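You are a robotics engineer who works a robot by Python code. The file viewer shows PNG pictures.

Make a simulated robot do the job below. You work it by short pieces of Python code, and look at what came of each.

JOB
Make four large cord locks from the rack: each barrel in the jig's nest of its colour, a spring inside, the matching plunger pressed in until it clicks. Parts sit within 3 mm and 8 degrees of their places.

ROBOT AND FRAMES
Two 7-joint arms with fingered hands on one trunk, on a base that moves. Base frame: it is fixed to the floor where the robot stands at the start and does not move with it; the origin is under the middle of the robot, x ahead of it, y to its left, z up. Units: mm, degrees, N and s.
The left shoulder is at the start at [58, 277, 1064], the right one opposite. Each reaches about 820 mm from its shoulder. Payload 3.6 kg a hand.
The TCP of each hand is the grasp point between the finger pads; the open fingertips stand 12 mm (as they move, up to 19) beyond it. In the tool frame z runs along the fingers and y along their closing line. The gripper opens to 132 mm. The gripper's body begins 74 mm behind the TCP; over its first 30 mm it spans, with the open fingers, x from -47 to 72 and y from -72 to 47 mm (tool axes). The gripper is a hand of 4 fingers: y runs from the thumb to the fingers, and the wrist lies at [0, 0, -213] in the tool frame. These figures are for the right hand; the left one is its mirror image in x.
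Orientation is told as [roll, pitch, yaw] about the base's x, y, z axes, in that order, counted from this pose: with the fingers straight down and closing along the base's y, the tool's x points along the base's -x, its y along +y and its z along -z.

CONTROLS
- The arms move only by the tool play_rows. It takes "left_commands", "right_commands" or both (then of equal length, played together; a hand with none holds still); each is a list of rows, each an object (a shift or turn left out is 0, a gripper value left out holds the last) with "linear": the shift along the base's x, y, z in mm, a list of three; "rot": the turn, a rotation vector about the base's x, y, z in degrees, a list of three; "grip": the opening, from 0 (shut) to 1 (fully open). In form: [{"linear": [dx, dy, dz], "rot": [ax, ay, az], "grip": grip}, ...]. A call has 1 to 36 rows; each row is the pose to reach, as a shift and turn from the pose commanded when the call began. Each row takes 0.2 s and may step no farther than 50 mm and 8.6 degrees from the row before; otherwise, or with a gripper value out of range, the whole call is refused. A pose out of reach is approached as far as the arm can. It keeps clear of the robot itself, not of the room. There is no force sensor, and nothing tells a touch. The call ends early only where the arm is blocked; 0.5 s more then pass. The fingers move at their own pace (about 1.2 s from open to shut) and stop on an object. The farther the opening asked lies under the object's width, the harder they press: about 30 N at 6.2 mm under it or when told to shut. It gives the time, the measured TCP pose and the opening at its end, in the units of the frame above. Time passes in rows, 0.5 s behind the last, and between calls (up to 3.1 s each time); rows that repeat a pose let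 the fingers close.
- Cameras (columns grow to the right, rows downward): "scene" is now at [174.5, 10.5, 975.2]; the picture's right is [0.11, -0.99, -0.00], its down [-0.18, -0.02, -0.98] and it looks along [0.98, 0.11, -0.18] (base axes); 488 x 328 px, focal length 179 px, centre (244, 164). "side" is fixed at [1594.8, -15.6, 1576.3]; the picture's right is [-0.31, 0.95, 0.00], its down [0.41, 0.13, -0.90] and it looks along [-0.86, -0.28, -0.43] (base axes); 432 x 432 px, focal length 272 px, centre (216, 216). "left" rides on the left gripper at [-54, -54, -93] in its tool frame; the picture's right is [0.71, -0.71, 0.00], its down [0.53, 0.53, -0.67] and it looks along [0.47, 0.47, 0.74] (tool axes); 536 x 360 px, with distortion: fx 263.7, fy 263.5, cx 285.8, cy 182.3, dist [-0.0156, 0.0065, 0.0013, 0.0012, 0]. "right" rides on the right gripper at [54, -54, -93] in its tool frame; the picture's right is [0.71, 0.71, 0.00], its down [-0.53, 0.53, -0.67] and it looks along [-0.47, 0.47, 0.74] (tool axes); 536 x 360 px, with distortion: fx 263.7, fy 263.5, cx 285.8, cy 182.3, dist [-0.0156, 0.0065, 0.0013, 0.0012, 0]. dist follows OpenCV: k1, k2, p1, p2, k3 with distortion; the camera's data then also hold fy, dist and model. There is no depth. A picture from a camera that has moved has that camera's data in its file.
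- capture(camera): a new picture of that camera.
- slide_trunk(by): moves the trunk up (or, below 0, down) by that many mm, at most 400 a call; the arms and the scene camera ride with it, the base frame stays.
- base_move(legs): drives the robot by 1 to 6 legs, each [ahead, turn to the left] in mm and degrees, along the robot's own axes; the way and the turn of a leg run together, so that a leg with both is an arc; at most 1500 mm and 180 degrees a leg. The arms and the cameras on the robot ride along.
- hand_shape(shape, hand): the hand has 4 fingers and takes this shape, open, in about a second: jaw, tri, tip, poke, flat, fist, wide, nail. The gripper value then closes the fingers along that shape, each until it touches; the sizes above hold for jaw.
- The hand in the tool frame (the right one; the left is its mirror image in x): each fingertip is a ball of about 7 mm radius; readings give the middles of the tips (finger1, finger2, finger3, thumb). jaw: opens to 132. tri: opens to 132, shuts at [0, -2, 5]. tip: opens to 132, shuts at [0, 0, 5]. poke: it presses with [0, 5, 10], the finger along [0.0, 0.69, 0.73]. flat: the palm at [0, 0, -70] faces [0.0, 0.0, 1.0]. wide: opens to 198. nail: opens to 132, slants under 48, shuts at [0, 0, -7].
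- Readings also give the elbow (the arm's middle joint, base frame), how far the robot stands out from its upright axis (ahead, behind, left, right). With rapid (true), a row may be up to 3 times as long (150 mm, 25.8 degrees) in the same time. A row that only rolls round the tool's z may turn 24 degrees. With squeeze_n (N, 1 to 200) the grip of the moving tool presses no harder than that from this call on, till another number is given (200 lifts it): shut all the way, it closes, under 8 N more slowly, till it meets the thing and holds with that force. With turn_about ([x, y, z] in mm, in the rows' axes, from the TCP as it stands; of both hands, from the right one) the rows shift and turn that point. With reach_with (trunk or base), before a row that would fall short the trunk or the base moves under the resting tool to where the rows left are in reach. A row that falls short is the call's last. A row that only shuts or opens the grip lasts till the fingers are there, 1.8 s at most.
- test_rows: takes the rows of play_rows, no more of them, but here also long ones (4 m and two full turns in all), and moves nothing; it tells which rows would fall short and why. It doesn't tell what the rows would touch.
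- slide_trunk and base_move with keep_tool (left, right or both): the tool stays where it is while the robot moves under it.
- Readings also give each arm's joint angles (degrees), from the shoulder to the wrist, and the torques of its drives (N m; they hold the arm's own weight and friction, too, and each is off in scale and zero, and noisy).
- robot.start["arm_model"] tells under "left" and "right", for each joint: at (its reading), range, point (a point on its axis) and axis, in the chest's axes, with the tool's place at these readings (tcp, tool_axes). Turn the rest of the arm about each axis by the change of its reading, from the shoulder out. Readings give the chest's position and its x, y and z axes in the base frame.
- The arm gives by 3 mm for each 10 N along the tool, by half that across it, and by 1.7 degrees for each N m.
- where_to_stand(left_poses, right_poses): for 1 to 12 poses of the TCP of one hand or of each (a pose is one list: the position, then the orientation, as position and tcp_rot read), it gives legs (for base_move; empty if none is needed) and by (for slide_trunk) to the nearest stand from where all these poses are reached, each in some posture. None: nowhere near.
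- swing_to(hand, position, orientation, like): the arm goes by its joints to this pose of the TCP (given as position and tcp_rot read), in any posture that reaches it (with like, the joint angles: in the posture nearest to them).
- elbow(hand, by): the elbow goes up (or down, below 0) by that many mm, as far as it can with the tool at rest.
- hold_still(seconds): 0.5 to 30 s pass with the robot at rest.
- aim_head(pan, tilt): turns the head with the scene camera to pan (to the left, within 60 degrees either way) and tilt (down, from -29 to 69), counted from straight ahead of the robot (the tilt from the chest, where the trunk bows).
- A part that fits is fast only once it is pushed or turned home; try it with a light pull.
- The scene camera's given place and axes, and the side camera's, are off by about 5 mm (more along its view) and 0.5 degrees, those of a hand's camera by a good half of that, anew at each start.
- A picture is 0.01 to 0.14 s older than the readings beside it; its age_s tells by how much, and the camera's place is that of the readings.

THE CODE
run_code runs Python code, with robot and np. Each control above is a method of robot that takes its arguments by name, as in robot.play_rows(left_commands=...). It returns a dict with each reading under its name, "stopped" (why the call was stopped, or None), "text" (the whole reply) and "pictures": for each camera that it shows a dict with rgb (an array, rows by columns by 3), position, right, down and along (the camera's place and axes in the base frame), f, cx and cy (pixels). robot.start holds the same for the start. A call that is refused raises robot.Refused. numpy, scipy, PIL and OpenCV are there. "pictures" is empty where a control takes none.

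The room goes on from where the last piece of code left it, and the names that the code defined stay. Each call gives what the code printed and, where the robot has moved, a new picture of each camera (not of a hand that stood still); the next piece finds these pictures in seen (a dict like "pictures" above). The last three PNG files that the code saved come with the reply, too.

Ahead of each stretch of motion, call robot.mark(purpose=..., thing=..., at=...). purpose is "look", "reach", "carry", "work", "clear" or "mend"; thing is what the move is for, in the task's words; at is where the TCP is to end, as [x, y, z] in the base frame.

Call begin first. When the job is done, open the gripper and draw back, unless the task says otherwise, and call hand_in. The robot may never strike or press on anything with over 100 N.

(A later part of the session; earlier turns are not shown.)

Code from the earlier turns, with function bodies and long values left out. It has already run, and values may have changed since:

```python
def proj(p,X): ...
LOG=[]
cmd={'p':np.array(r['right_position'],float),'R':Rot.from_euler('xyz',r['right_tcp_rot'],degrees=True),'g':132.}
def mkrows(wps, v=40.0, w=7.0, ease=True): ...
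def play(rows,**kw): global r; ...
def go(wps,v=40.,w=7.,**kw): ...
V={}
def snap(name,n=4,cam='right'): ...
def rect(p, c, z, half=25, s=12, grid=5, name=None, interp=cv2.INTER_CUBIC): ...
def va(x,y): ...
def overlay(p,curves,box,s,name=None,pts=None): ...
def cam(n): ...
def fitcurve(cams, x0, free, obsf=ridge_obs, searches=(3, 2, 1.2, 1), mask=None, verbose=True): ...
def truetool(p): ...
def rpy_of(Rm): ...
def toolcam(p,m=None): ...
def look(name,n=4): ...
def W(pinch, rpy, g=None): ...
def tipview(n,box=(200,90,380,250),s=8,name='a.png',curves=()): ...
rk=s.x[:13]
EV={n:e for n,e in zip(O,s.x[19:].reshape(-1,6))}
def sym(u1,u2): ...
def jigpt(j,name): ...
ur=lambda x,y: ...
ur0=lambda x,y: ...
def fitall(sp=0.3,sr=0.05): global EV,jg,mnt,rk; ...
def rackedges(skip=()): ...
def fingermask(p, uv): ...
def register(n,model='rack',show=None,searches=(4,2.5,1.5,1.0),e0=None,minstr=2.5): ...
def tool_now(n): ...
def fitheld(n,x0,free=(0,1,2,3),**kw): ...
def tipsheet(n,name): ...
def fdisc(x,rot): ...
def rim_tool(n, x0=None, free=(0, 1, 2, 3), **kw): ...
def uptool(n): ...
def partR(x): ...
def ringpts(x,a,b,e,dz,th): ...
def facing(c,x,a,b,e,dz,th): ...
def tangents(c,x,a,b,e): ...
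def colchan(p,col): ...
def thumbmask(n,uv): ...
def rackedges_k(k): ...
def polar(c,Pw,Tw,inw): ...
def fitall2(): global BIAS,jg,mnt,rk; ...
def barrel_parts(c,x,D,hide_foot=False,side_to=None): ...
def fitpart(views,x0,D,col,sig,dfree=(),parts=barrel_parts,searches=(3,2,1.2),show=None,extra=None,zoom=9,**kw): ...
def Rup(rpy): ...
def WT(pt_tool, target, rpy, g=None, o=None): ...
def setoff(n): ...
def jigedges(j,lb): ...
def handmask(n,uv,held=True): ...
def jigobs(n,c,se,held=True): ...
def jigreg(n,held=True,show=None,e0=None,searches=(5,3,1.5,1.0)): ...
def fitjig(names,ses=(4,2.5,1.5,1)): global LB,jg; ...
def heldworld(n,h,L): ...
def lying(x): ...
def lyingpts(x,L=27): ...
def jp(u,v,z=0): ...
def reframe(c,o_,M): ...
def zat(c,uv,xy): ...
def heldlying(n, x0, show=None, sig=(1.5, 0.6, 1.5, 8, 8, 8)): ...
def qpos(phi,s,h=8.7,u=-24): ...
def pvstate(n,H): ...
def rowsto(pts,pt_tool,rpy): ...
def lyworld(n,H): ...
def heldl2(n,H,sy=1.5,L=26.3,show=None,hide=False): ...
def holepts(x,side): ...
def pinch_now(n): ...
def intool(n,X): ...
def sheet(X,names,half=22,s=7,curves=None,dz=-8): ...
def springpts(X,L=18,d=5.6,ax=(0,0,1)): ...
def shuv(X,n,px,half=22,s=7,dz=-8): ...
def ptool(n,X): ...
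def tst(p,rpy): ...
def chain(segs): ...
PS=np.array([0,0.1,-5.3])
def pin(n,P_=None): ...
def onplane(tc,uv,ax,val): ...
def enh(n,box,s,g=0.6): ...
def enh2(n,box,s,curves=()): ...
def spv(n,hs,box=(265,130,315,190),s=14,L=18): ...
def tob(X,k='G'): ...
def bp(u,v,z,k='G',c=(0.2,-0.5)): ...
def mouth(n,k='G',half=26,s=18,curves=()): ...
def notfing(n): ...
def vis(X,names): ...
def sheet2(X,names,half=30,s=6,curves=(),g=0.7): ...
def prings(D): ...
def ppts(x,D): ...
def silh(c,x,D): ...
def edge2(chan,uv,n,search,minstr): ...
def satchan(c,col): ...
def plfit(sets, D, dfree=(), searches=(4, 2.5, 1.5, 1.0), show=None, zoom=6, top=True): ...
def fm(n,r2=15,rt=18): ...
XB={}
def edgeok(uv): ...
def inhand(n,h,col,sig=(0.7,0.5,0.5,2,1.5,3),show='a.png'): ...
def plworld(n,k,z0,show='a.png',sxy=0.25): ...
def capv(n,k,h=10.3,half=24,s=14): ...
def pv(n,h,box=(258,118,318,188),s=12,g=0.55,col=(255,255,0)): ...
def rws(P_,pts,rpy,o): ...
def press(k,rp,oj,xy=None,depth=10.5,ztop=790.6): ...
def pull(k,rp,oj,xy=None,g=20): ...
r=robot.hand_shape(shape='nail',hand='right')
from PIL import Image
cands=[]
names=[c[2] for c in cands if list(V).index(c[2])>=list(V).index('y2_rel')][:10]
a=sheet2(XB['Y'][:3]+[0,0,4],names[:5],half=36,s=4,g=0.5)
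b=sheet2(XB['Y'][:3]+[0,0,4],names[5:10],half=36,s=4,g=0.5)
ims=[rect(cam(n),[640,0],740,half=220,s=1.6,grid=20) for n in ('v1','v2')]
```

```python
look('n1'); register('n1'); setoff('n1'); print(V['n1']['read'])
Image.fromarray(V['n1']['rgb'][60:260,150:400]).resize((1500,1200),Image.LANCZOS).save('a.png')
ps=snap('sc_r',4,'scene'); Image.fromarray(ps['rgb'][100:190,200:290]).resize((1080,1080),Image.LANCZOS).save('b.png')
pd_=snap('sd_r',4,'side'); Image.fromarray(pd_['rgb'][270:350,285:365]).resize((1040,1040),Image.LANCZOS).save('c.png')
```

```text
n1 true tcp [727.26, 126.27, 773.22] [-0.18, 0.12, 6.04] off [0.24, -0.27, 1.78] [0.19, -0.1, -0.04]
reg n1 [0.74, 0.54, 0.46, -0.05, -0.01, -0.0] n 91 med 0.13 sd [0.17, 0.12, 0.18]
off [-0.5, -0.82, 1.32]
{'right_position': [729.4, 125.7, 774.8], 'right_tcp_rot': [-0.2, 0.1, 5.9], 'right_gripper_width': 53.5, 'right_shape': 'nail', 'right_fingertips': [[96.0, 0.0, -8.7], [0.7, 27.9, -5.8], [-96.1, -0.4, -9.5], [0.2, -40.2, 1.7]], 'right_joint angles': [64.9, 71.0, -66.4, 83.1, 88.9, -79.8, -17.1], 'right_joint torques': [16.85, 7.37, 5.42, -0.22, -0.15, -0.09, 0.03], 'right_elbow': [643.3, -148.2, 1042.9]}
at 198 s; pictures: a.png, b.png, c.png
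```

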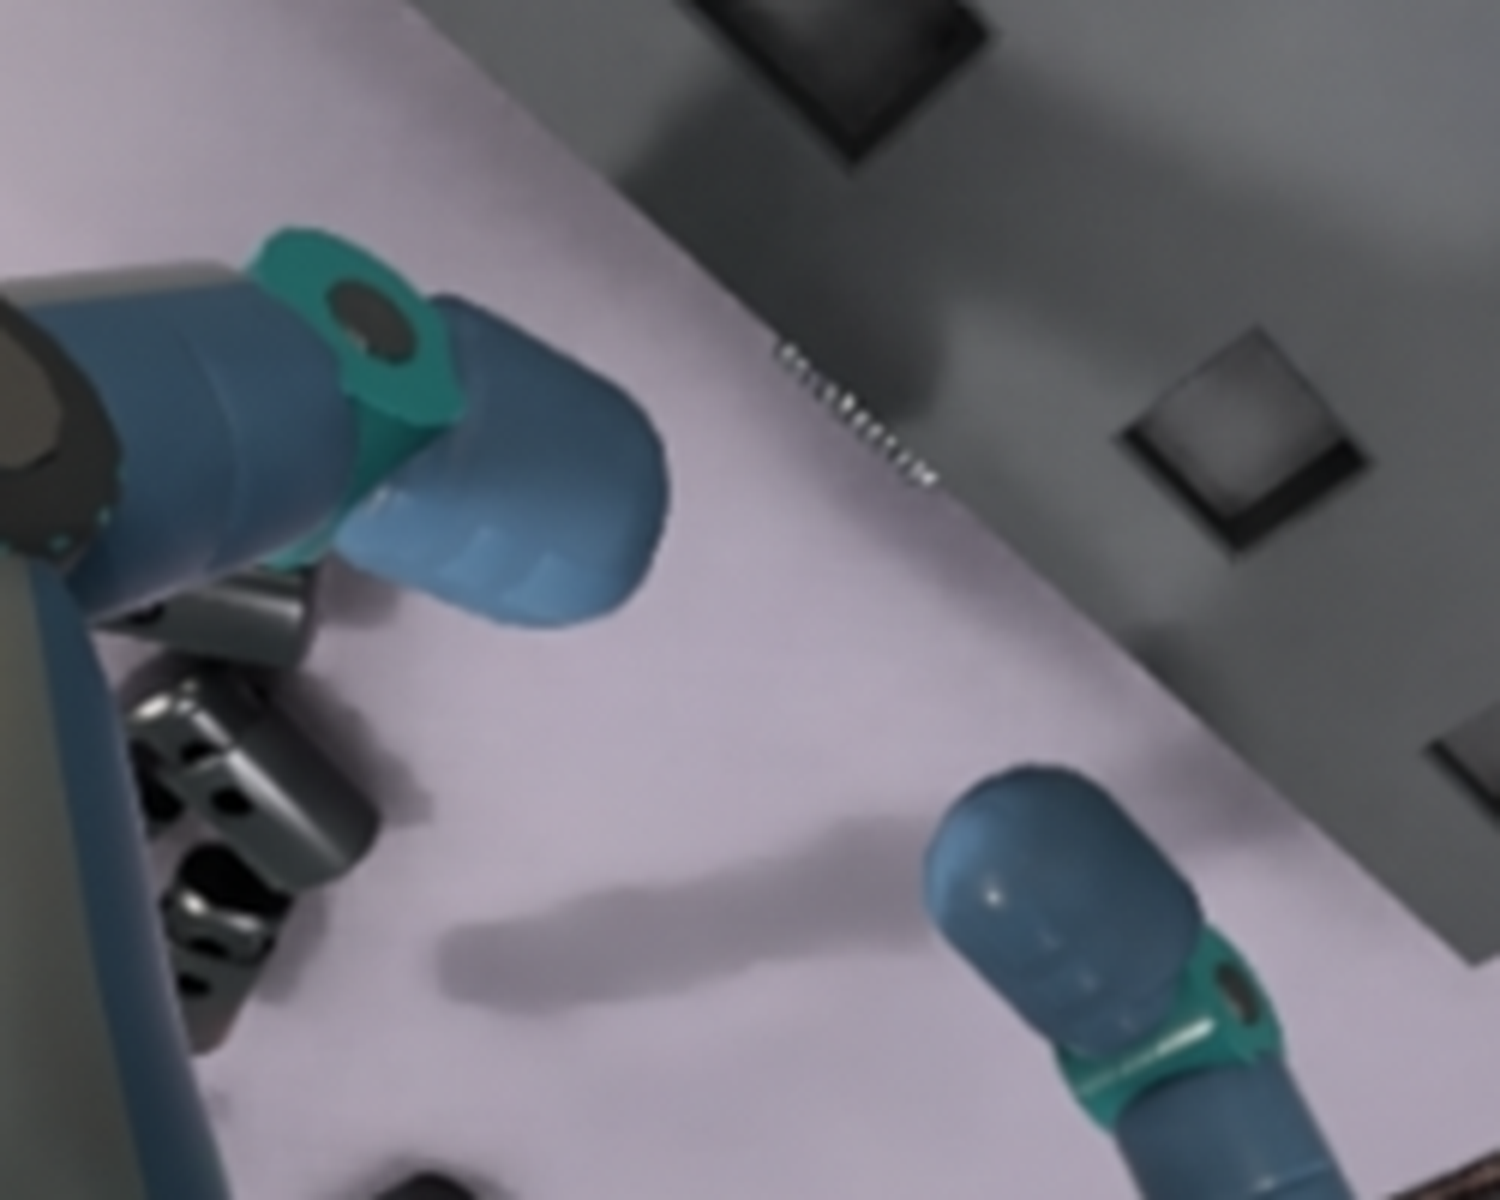

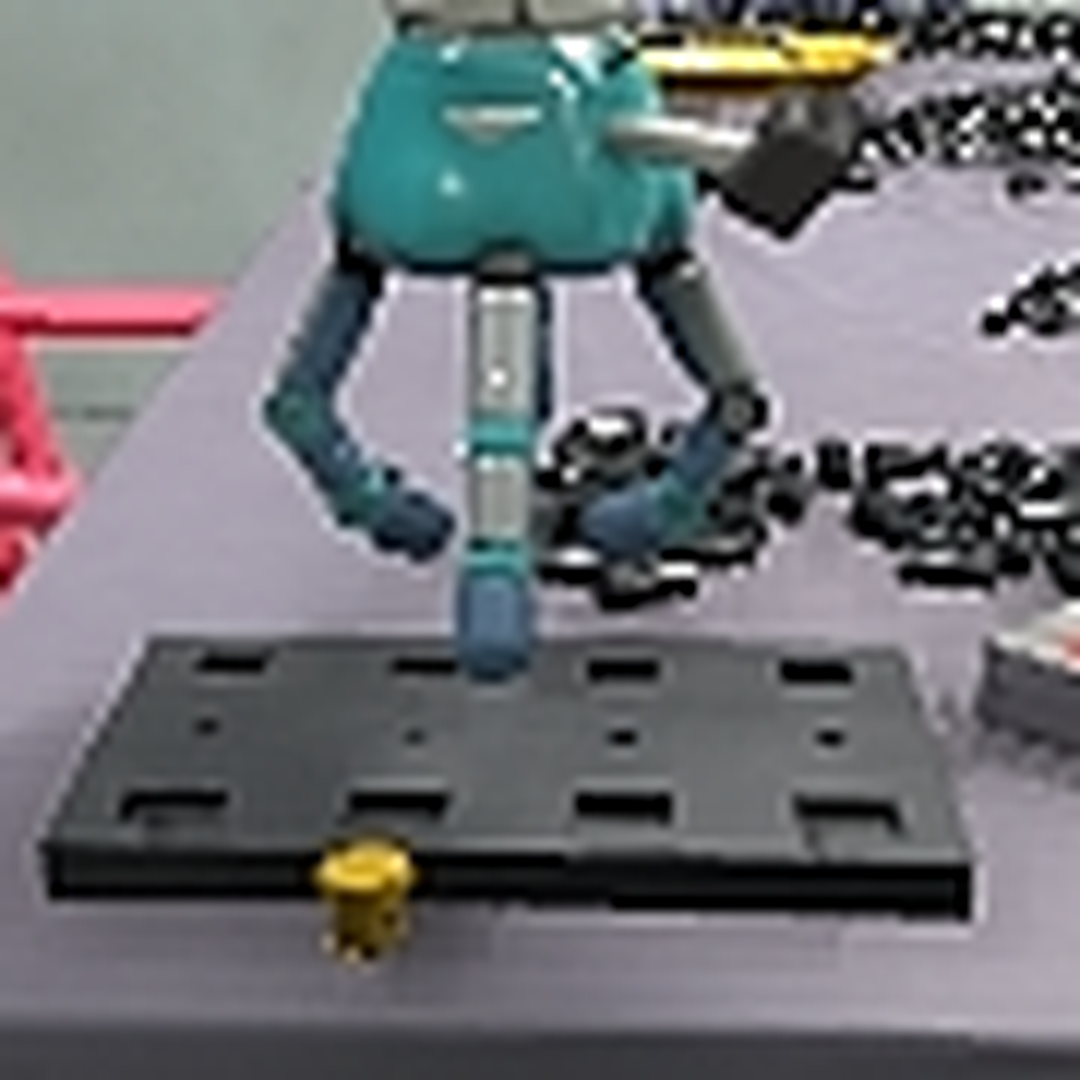

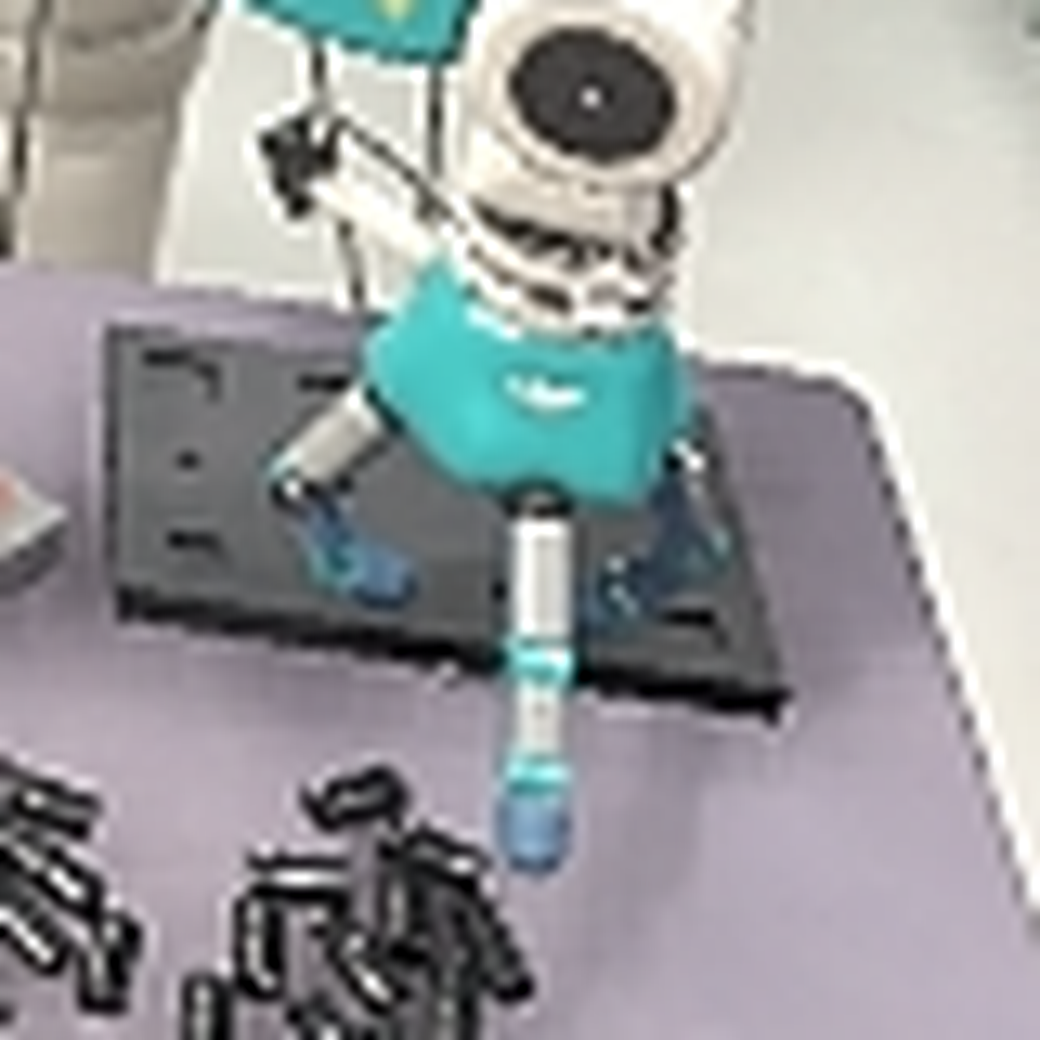

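```python
ims=[rect(cam(n),[790,150],748,half=110,s=3.2,grid=10) for n in ('n1','n0','s3_up','pg_pre')]
Image.fromarray(np.vstack([np.hstack(ims[:2]),np.hstack(ims[2:])])).save('a.png')
rect(V['sd_r'],[780,130],744,half=170,s=3,grid=20,name='b.png')
rect(cam('n1'),[722,126],744,half=18,s=24,grid=2,name='c.png')
```

```text
at 198 s; pictures: a.png, b.png, c.png
```

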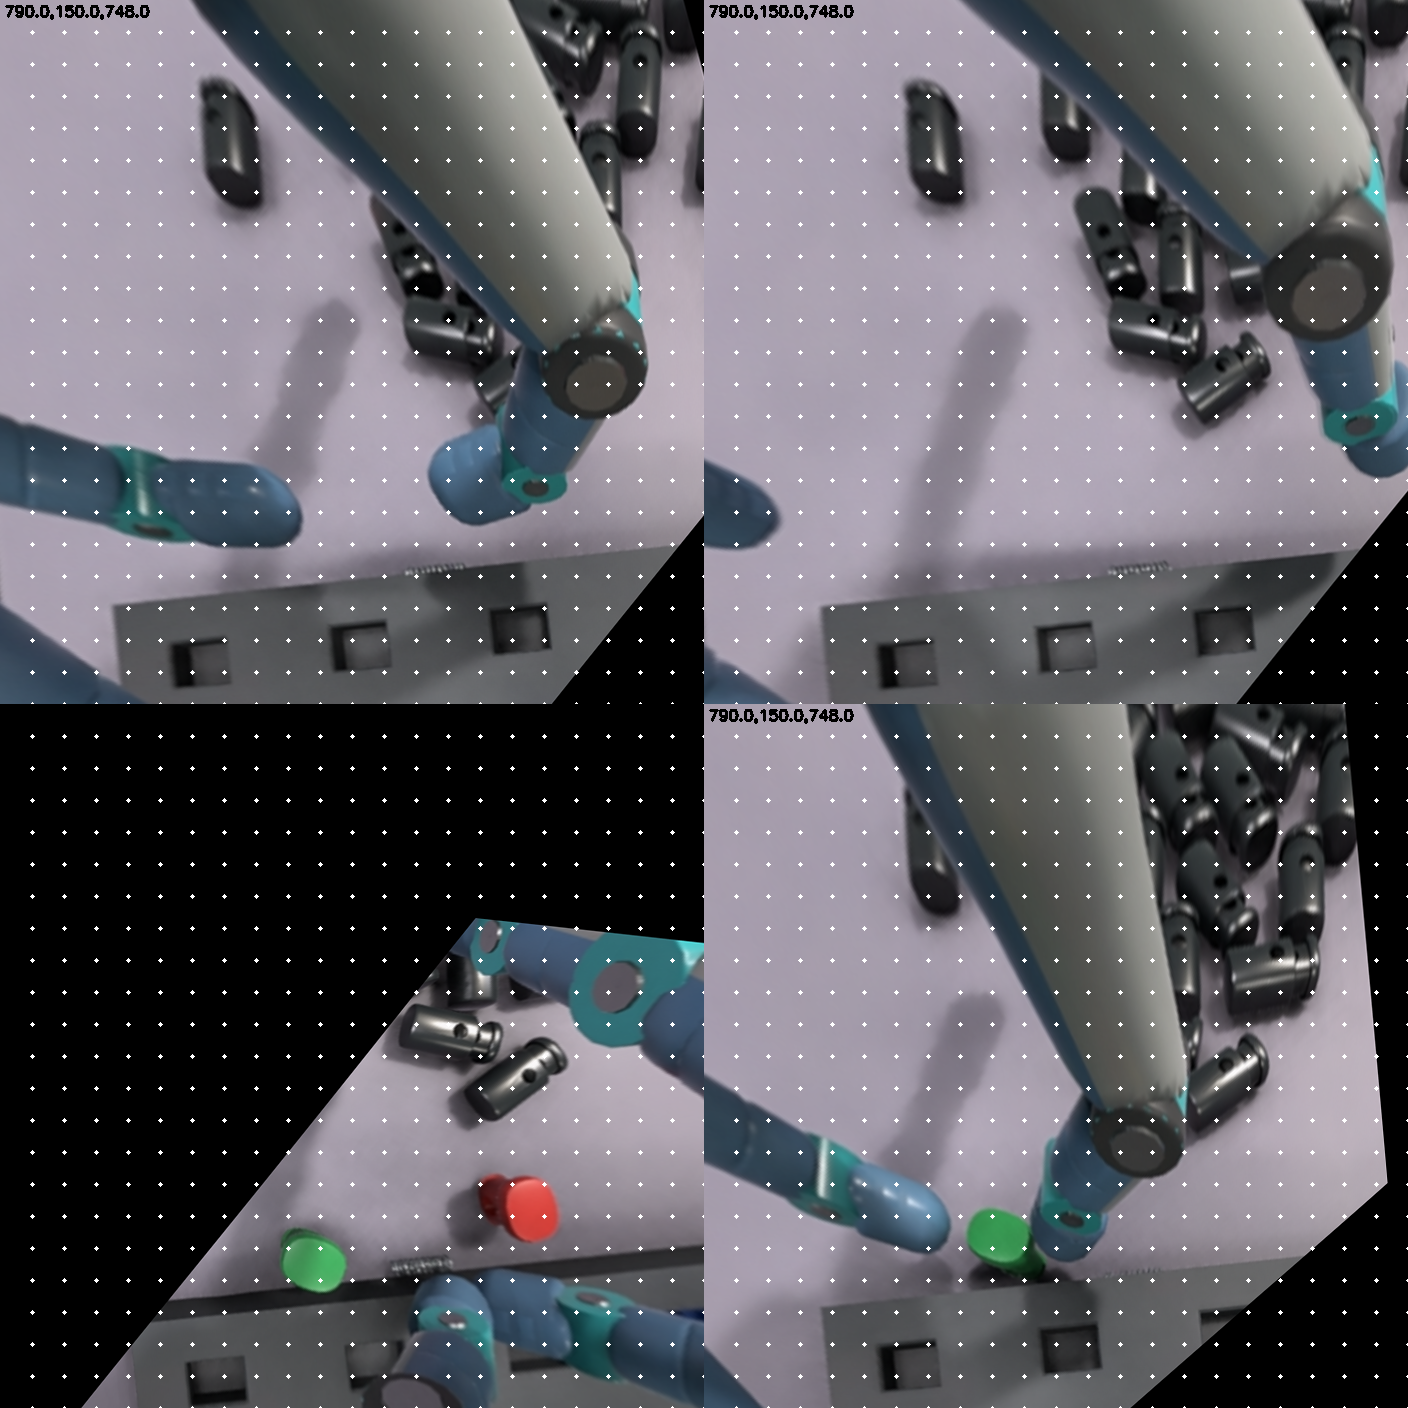

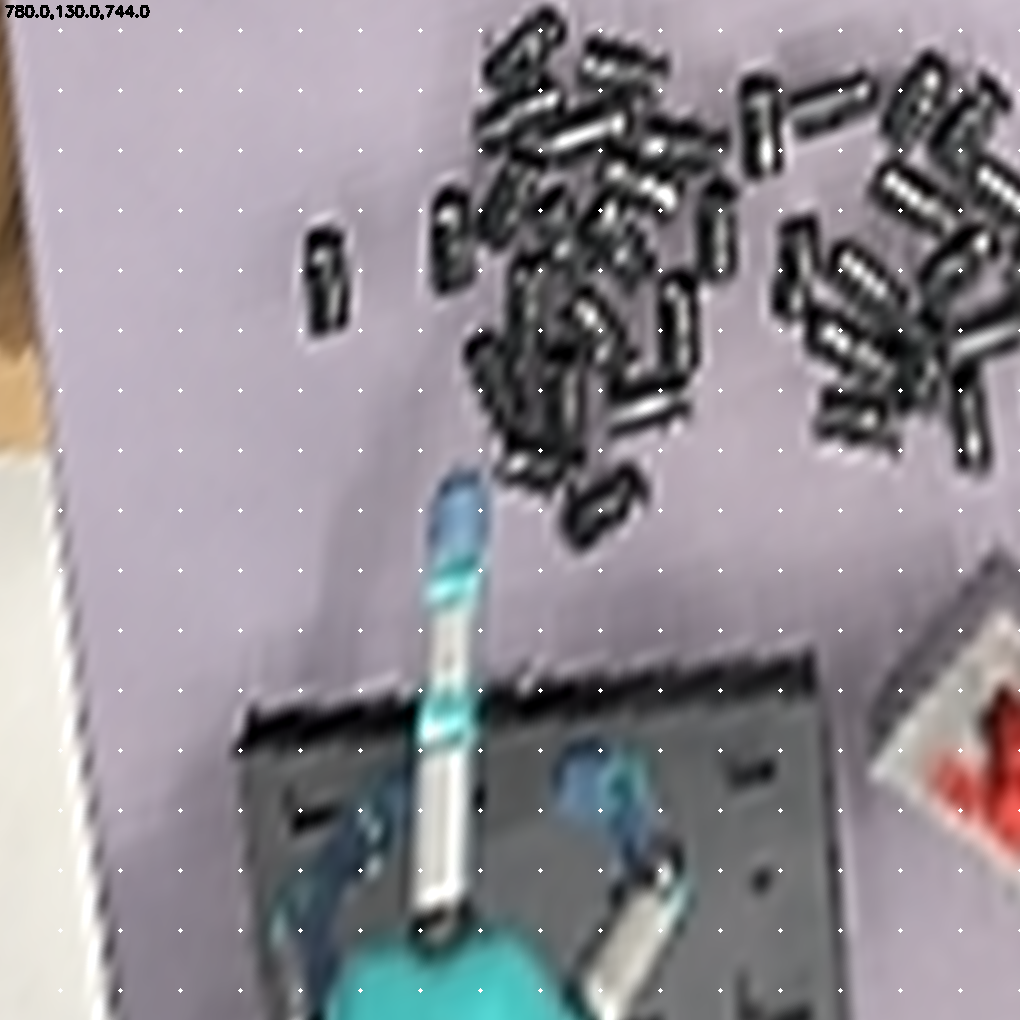

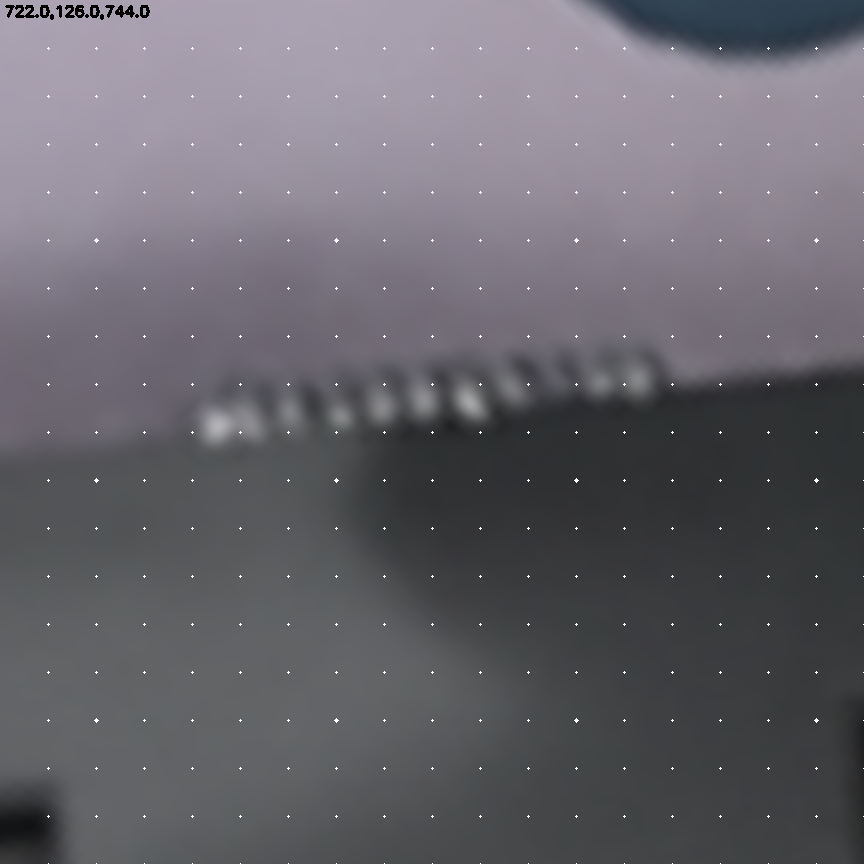

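```python
robot.mark(purpose='mend',thing='spring',at=[727,126,760])
r=robot.hand_shape(shape='tip',hand='right'); cmd['g']=132
nw=np.array([np.cos(np.radians(6)),np.sin(np.radians(6)),0]); tw=np.array([-nw[1],nw[0],0])
W0=np.r_[rk[:2],0]+nw*rk[5]/2
def wd(X): return float((np.array(X)[:3]-W0)@nw)
def wt_(X): return float((np.array(X)[:3]-W0)@tw)
def wp(d,t,z): return W0+nw*d+tw*t+[0,0,z]
SC=np.array([722.6,126.2,742.65]); print(wd(SC),wt_(SC))
rpS=[0,-1.2,8]; ts=wt_(SC)
oR=np.array([-0.3,-0.6,1.2])
rows=[{'grip':1.5/132}]
rr=mkrows([WT(PS,wp(8.0,ts,755),rpS,o=oR)],v=5)
play(rows+rr,squeeze_n=10)
```

```text
3.9470276101487642 3.831060460852193
100 t 204.7 cmd [726.2 125.9 761.5] [ 0.  -1.2  8. ] got [725.7, 126.7, 762.5] [0.2, -1.0, 7.9] w 0.0 tips [[82.9, -0.2, 0.0], [-0.5, 2.8, 5.1], [-81.6, 0.0, 1.7], [-0.6, -4.6, 4.9]] q [63.5, 70.8, -66.7, 84.5, 87.0, -77.6, -17.5] tq [16.34, 7.83, 5.43, -0.84, -0.13, -0.11, -0.08]
at 205 s; pictures: scene, right, side
```

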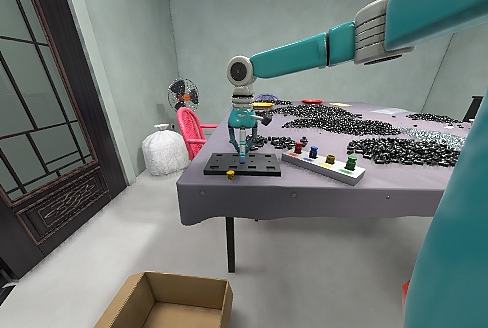

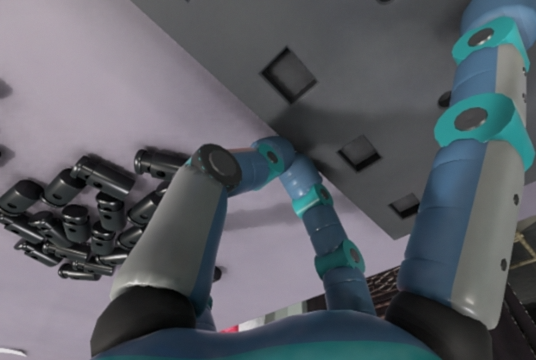

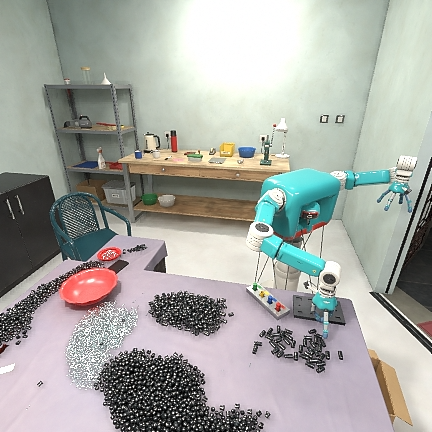

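```python
look('k0'); register('k0'); setoff('k0')
def balls(n):
    t,Rm=tool_now(n); f=V[n]['read']['right_fingertips']; return [t+Rm@np.array(q) for q in f]
for b in balls('k0'): print(np.round(b,1),round(wd(b),1),round(wt_(b),1))
def sprl(C,yaw,L=18.3,d=5.3):
    a=np.array([np.cos(np.radians(yaw)),np.sin(np.radians(yaw)),0]); b=np.array([-a[1],a[0],0]); th=np.linspace(0,2*np.pi,18,endpoint=False)
    ring=d/2*(np.cos(th)[:,None]*b+np.sin(th)[:,None]*[0,0,1]); return np.vstack([C+a*L/2+ring,C-a*L/2+ring])
tipview('k0',(230,100,350,220),9,name='a.png',curves=[(sprl(SC,96),(255,255,0))])
```

```text
k0 true tcp [725.51, 126.06, 760.75] [0.2, -1.01, 7.91] off [0.72, -0.15, 0.75] [-0.17, -0.22, 0.08]
reg k0 [0.26, 0.62, 0.07, -0.09, -0.03, -0.07] n 89 med 0.17 sd [0.15, 0.11, 0.18]
off [0.46, -0.77, 0.68]
[643.7 115.1 759.4] -75.7 1.0
[726.  129.6 755.7] 7.6 6.8
[806.6 137.9 760.6] 88.7 6.7
[727.1 122.2 755.9] 8.0 -0.6
at 205 s; pictures: a.png
```

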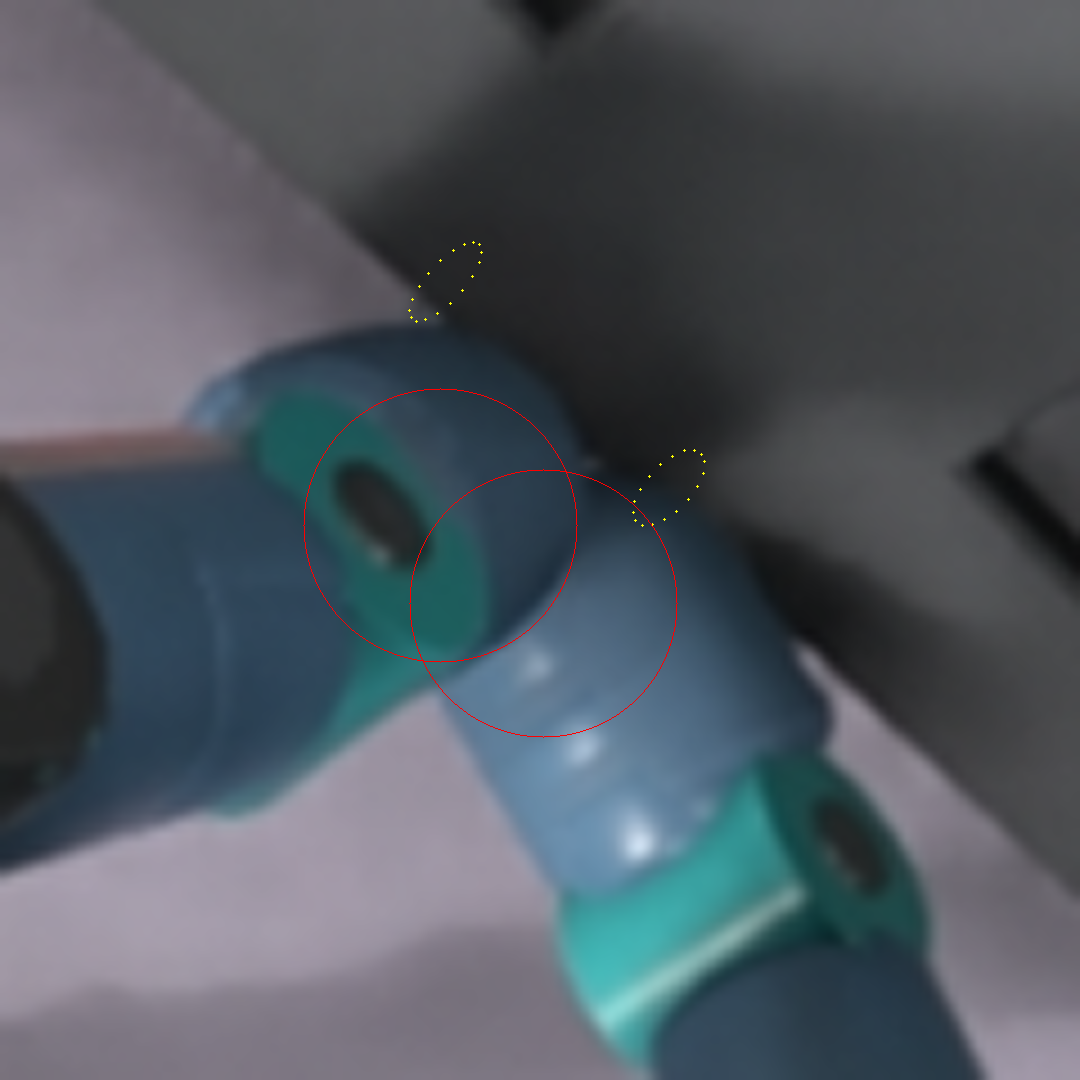

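```python
PT=np.array([0,-11,-5.3]); rpS=[0,-0.5,4]; oR=np.array([0.4,-0.5,1.0])
robot.mark(purpose='mend',thing='spring',at=[731,137,755])
rows=[{'linear':[0.3,0,1.5],'grip':8/132}]
rows+=rws(PT,[wp(8.2,-1,756.5),wp(8.0,3.0,755.5),wp(7.8,3.8,753),wp(7.8,3.8,751),wp(7.8,3.8,750.3)],rpS,oR)
play(rows,squeeze_n=3)
look('k1'); register('k1'); setoff('k1')
for b in balls('k1'): print(np.round(b,1),round(wd(b),1),round(wt_(b),1))
tipview('k1',(230,80,350,200),9,name='a.png',curves=[(sprl(SC,96),(255,255,0))])
```

```text
101 t 206.2 cmd [726.  137.  756.6] [-0.  -0.5  4. ] got [726.2, 136.5, 757.0] [0.0, -0.5, 4.0] w 8.5 tips [[94.5, 0.1, -8.1], [0.6, 11.0, 4.5], [-95.7, 0.2, -8.8], [-0.2, -10.1, 5.9]] q [64.1, 68.4, -66.7, 81.3, 87.0, -78.3, -14.6] tq [16.85, 7.57, 5.15, 0.01, -0.11, -0.03, -0.03]
k1 true tcp [727.19, 137.94, 757.28] [-0.0, -0.41, 4.07] off [-1.17, -0.89, -0.68] [0.01, -0.09, -0.07]
reg k1 [-0.61, -0.85, -0.16, -0.09, -0.03, -0.09] n 78 med 0.12 sd [0.14, 0.12, 0.16]
off [-0.56, -0.04, -0.52]
[632.3 130.5 764.5] -85.5 17.5
[725.2 148.  752.6] 8.8 25.3
[822.  144.1 766.6] 104.6 11.2
[727.5 127.  751.2] 8.9 4.1
at 206 s; pictures: scene, right, side, a.png
```

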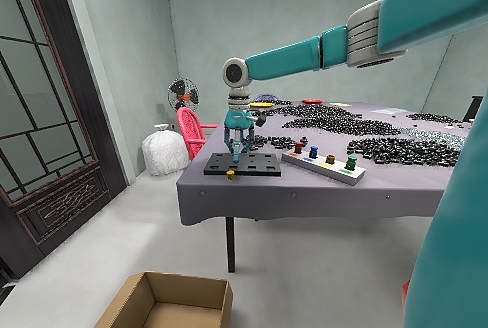

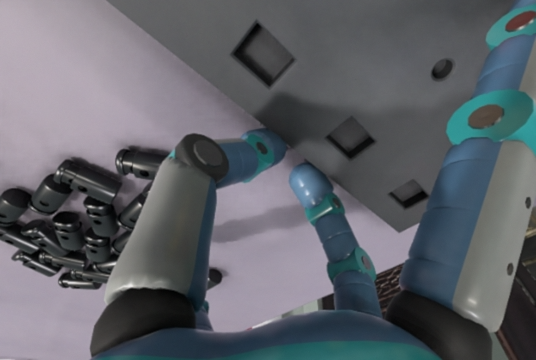

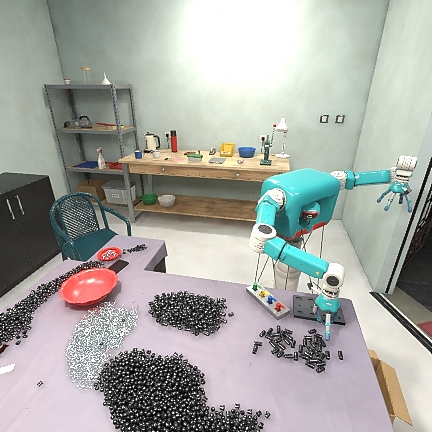

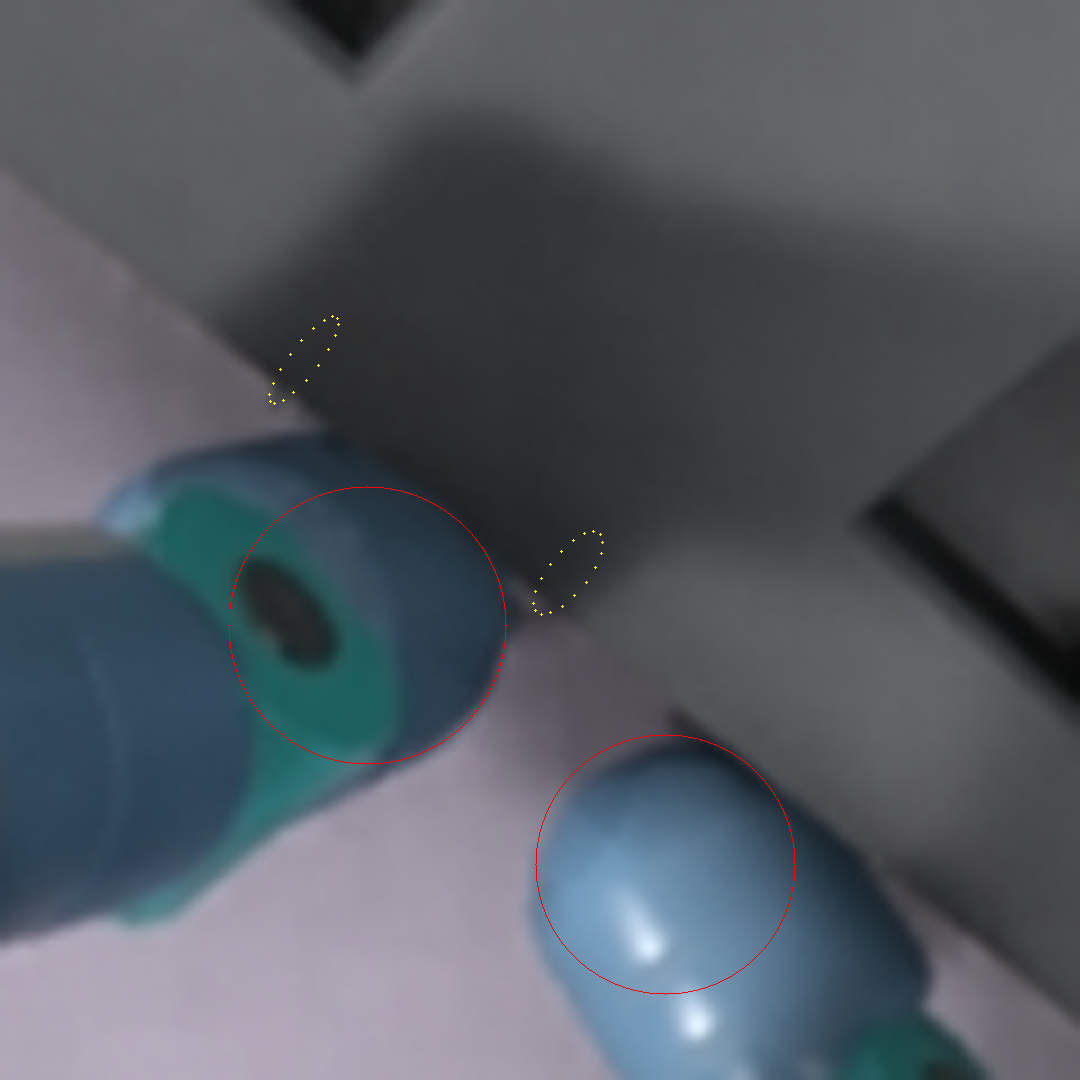

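```python
def rel(d,t,z): return (nw*d+tw*t+[0,0,z]).tolist()
rows=[{'linear':rel(*a)} for a in [(-0.4,0,-1.0),(1.0,0,-1.4),(2.8,0,-1.9),(4.6,0,-2.4),(4.8,0,-2.4),(5.5,0,2),(8,0,9)]]
play(rows)
look('k2'); register('k2'); setoff('k2')
for b in balls('k2'): print(np.round(b,1),round(wd(b),1),round(wt_(b),1))
tipview('k2',(230,80,350,200),9,name='a.png',curves=[(sprl(SC,96),(255,255,0))])
rect(cam('k2'),[730,126],743,half=25,s=18,grid=2,name='b.png')
```

```text
102 t 208.0 cmd [734.  137.9 765.6] [-0.  -0.5  4. ] got [734.0, 138.1, 767.8] [0.0, -0.5, 4.0] w 8.4 tips [[94.5, 0.1, -8.1], [0.6, 11.0, 4.5], [-95.7, 0.2, -8.8], [-1.0, -9.9, 4.9]] q [66.3, 68.8, -68.4, 79.8, 88.7, -78.4, -16.0] tq [17.87, 7.21, 5.49, -0.83, -0.04, -0.21, -0.03]
k2 true tcp [733.27, 138.11, 766.74] [0.16, -0.42, 4.09] off [0.71, -0.24, -1.14] [-0.15, -0.09, -0.09]
reg k2 [0.94, -0.04, -1.01, -0.07, -0.03, -0.05] n 80 med 0.11 sd [0.15, 0.13, 0.16]
off [-0.23, -0.2, -0.14]
[639.9 131.4 773.2] -77.8 17.7
[732.9 149.  761.3] 16.5 25.5
[829.6 145.1 775.2] 112.3 11.4
[735.9 128.3 760.8] 17.4 4.5
at 208 s; pictures: scene, right, side, a.png, b.png
```

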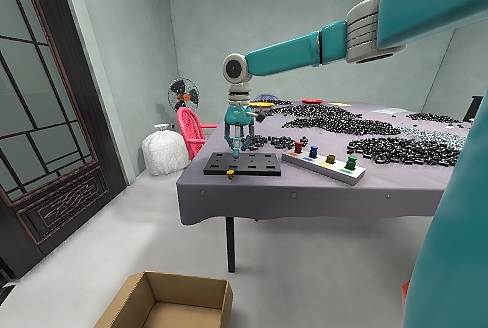

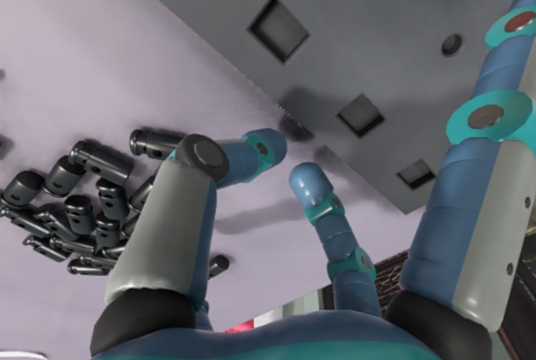

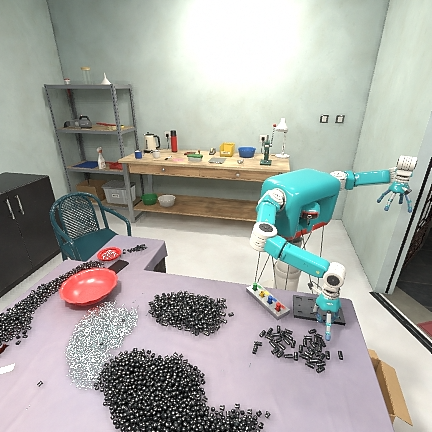

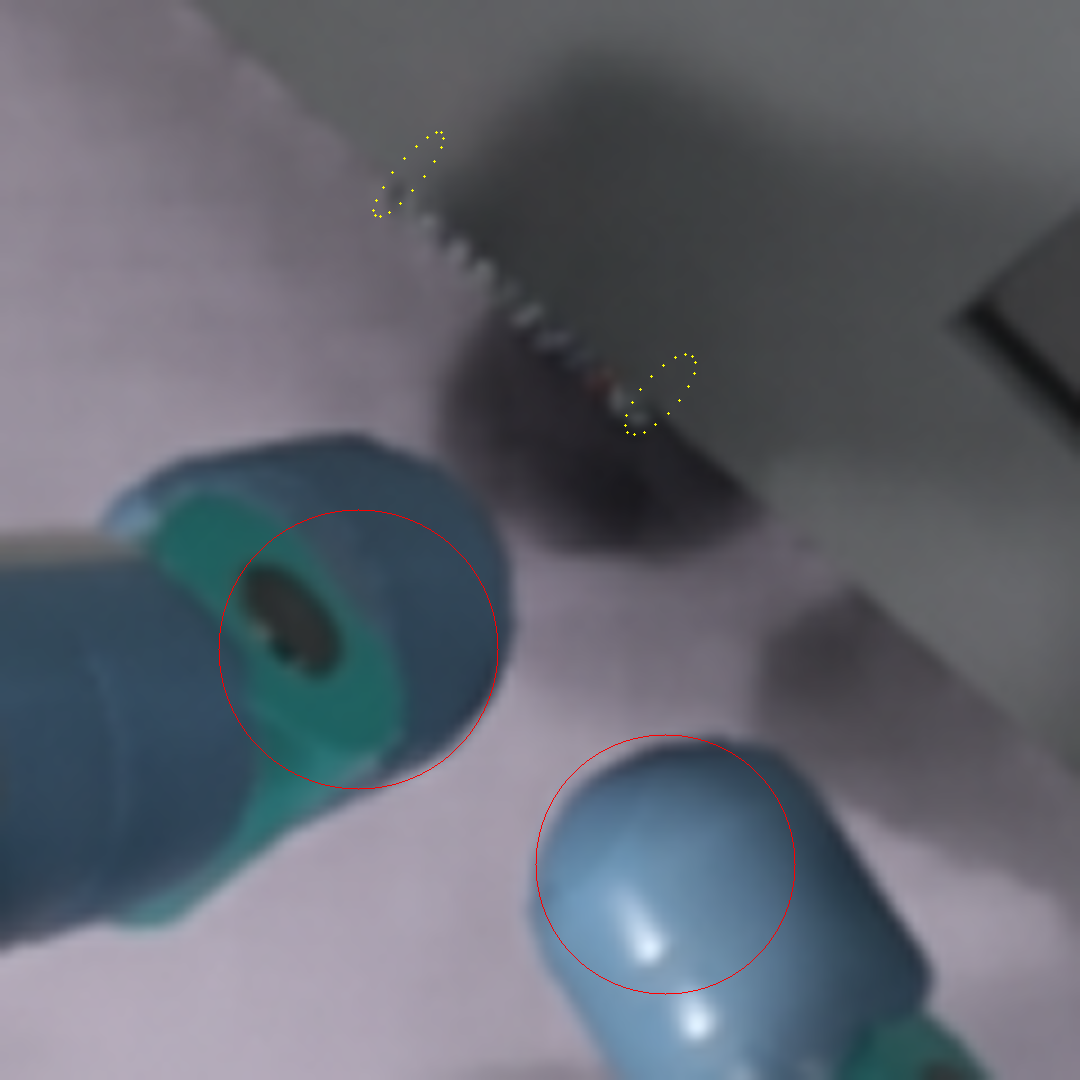

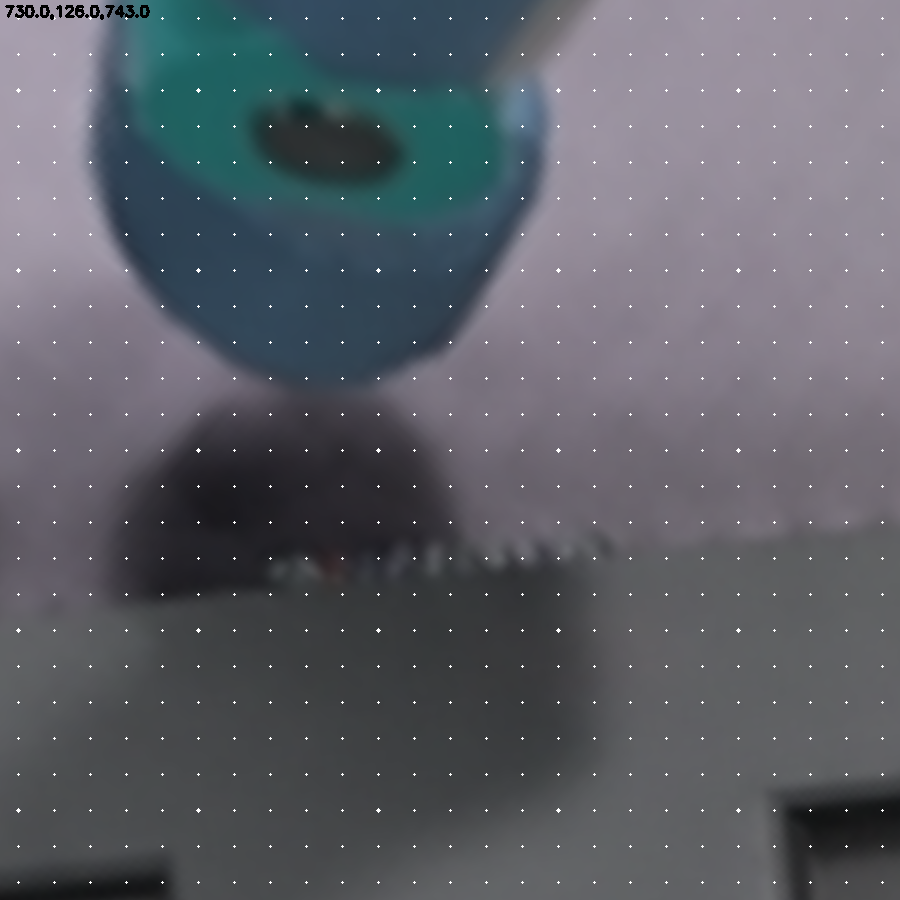

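```python
for n in ['s3_pre','s3_at','s3_at2','s3_grip','s3_grip2','s3_g3']:
    print(n, n in EV, np.round(rpy_of(tool_now(n)[1]),1), [(round(wd(b),1),round(wt_(b),1),round(b[2],1)) for b in balls(n)[1::2]], V[n]['read']['right_position'])
for i in range(55,65): print(i,LOG[i]['right_position'],LOG[i]['right_tcp_rot'],LOG[i]['right_joint torques'])
ims=[overlay(cam(n),[],(220,100,360,240),5) for n in ['s3_at2','s3_grip','s3_g3','k2']]
Image.fromarray(np.vstack([np.hstack(ims[:2]),np.hstack(ims[2:])])).save('a.png')
pl=snap('left1',4,'left'); Image.fromarray(pl['rgb']).resize((1608,1080),Image.LANCZOS).save('b.png')
```

```text
s3_pre True [   0.2   -0.2 -173.9] [(4.1, -12.9, np.float64(769.5)), (4.4, 13.4, np.float64(769.3))] [723.9, 123.0, 775.6]
s3_at True [   0.3   -0.1 -174. ] [(4.4, -12.1, np.float64(759.2)), (4.8, 14.2, np.float64(759.0))] [723.3, 122.6, 765.7]
s3_at2 True [   0.2   -0.1 -174. ] [(3.6, -11.5, np.float64(759.0)), (4.0, 14.8, np.float64(758.8))] [722.5, 125.6, 765.6]
s3_grip True [   0.2   -0.1 -174. ] [(4.5, -7.0, np.float64(759.2)), (3.9, 11.9, np.float64(759.8))] [723.6, 121.7, 766.6]
s3_grip2 True [   0.1   -0.1 -174.1] [(3.6, -2.3, np.float64(761.4)), (4.3, 9.9, np.float64(759.2))] [723.5, 122.1, 766.4]
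s3_g3 True [   0.1   -0.1 -174.1] [(3.6, -2.3, np.float64(761.4)), (4.3, 9.9, np.float64(759.2))] [723.5, 122.1, 766.4]
55 [639.4, -135.2, 792.0] [0.2, -0.1, -125.2] [3.76, 8.84, 3.75, -1.12, -0.15, 0.08, 0.02]
56 [632.2, -139.7, 791.8] [0.3, 0.1, -125.0] [0.0, 5.71, 1.34, 1.34, 0.78, -0.85, 0.0]
57 [638.6, -137.0, 800.2] [0.0, -0.2, -125.0] [4.03, 8.33, 3.85, -1.45, -0.07, -0.01, -0.02]
58 [723.9, 123.0, 775.6] [0.2, -0.1, -174.1] [16.15, 8.05, 5.45, -0.89, -0.17, 0.07, -0.11]
59 [723.3, 122.6, 765.7] [0.2, -0.1, -174.0] [16.56, 7.91, 5.37, -0.7, -0.13, 0.07, -0.03]
60 [722.5, 125.6, 765.6] [0.2, 0.0, -174.1] [16.52, 7.19, 5.37, 0.24, 0.26, -0.14, -0.06]
61 [723.6, 121.7, 766.6] [0.2, -0.1, -174.1] [16.17, 7.13, 5.62, 0.26, 0.3, 0.03, -0.07]
62 [723.5, 122.1, 766.4] [0.2, -0.1, -174.1] [16.36, 7.23, 5.25, 0.03, 0.18, -0.28, -0.02]
63 [723.2, 122.0, 778.7] [0.2, -0.1, -174.1] [17.26, 7.21, 5.62, -1.09, -0.03, -0.14, -0.05]
64 [743.0, 100.8, 762.5] [0.3, 1.0, -163.6] [15.85, 8.42, 5.48, -0.66, -0.14, 0.05, -0.01]
at 208 s; pictures: a.png, b.png
```

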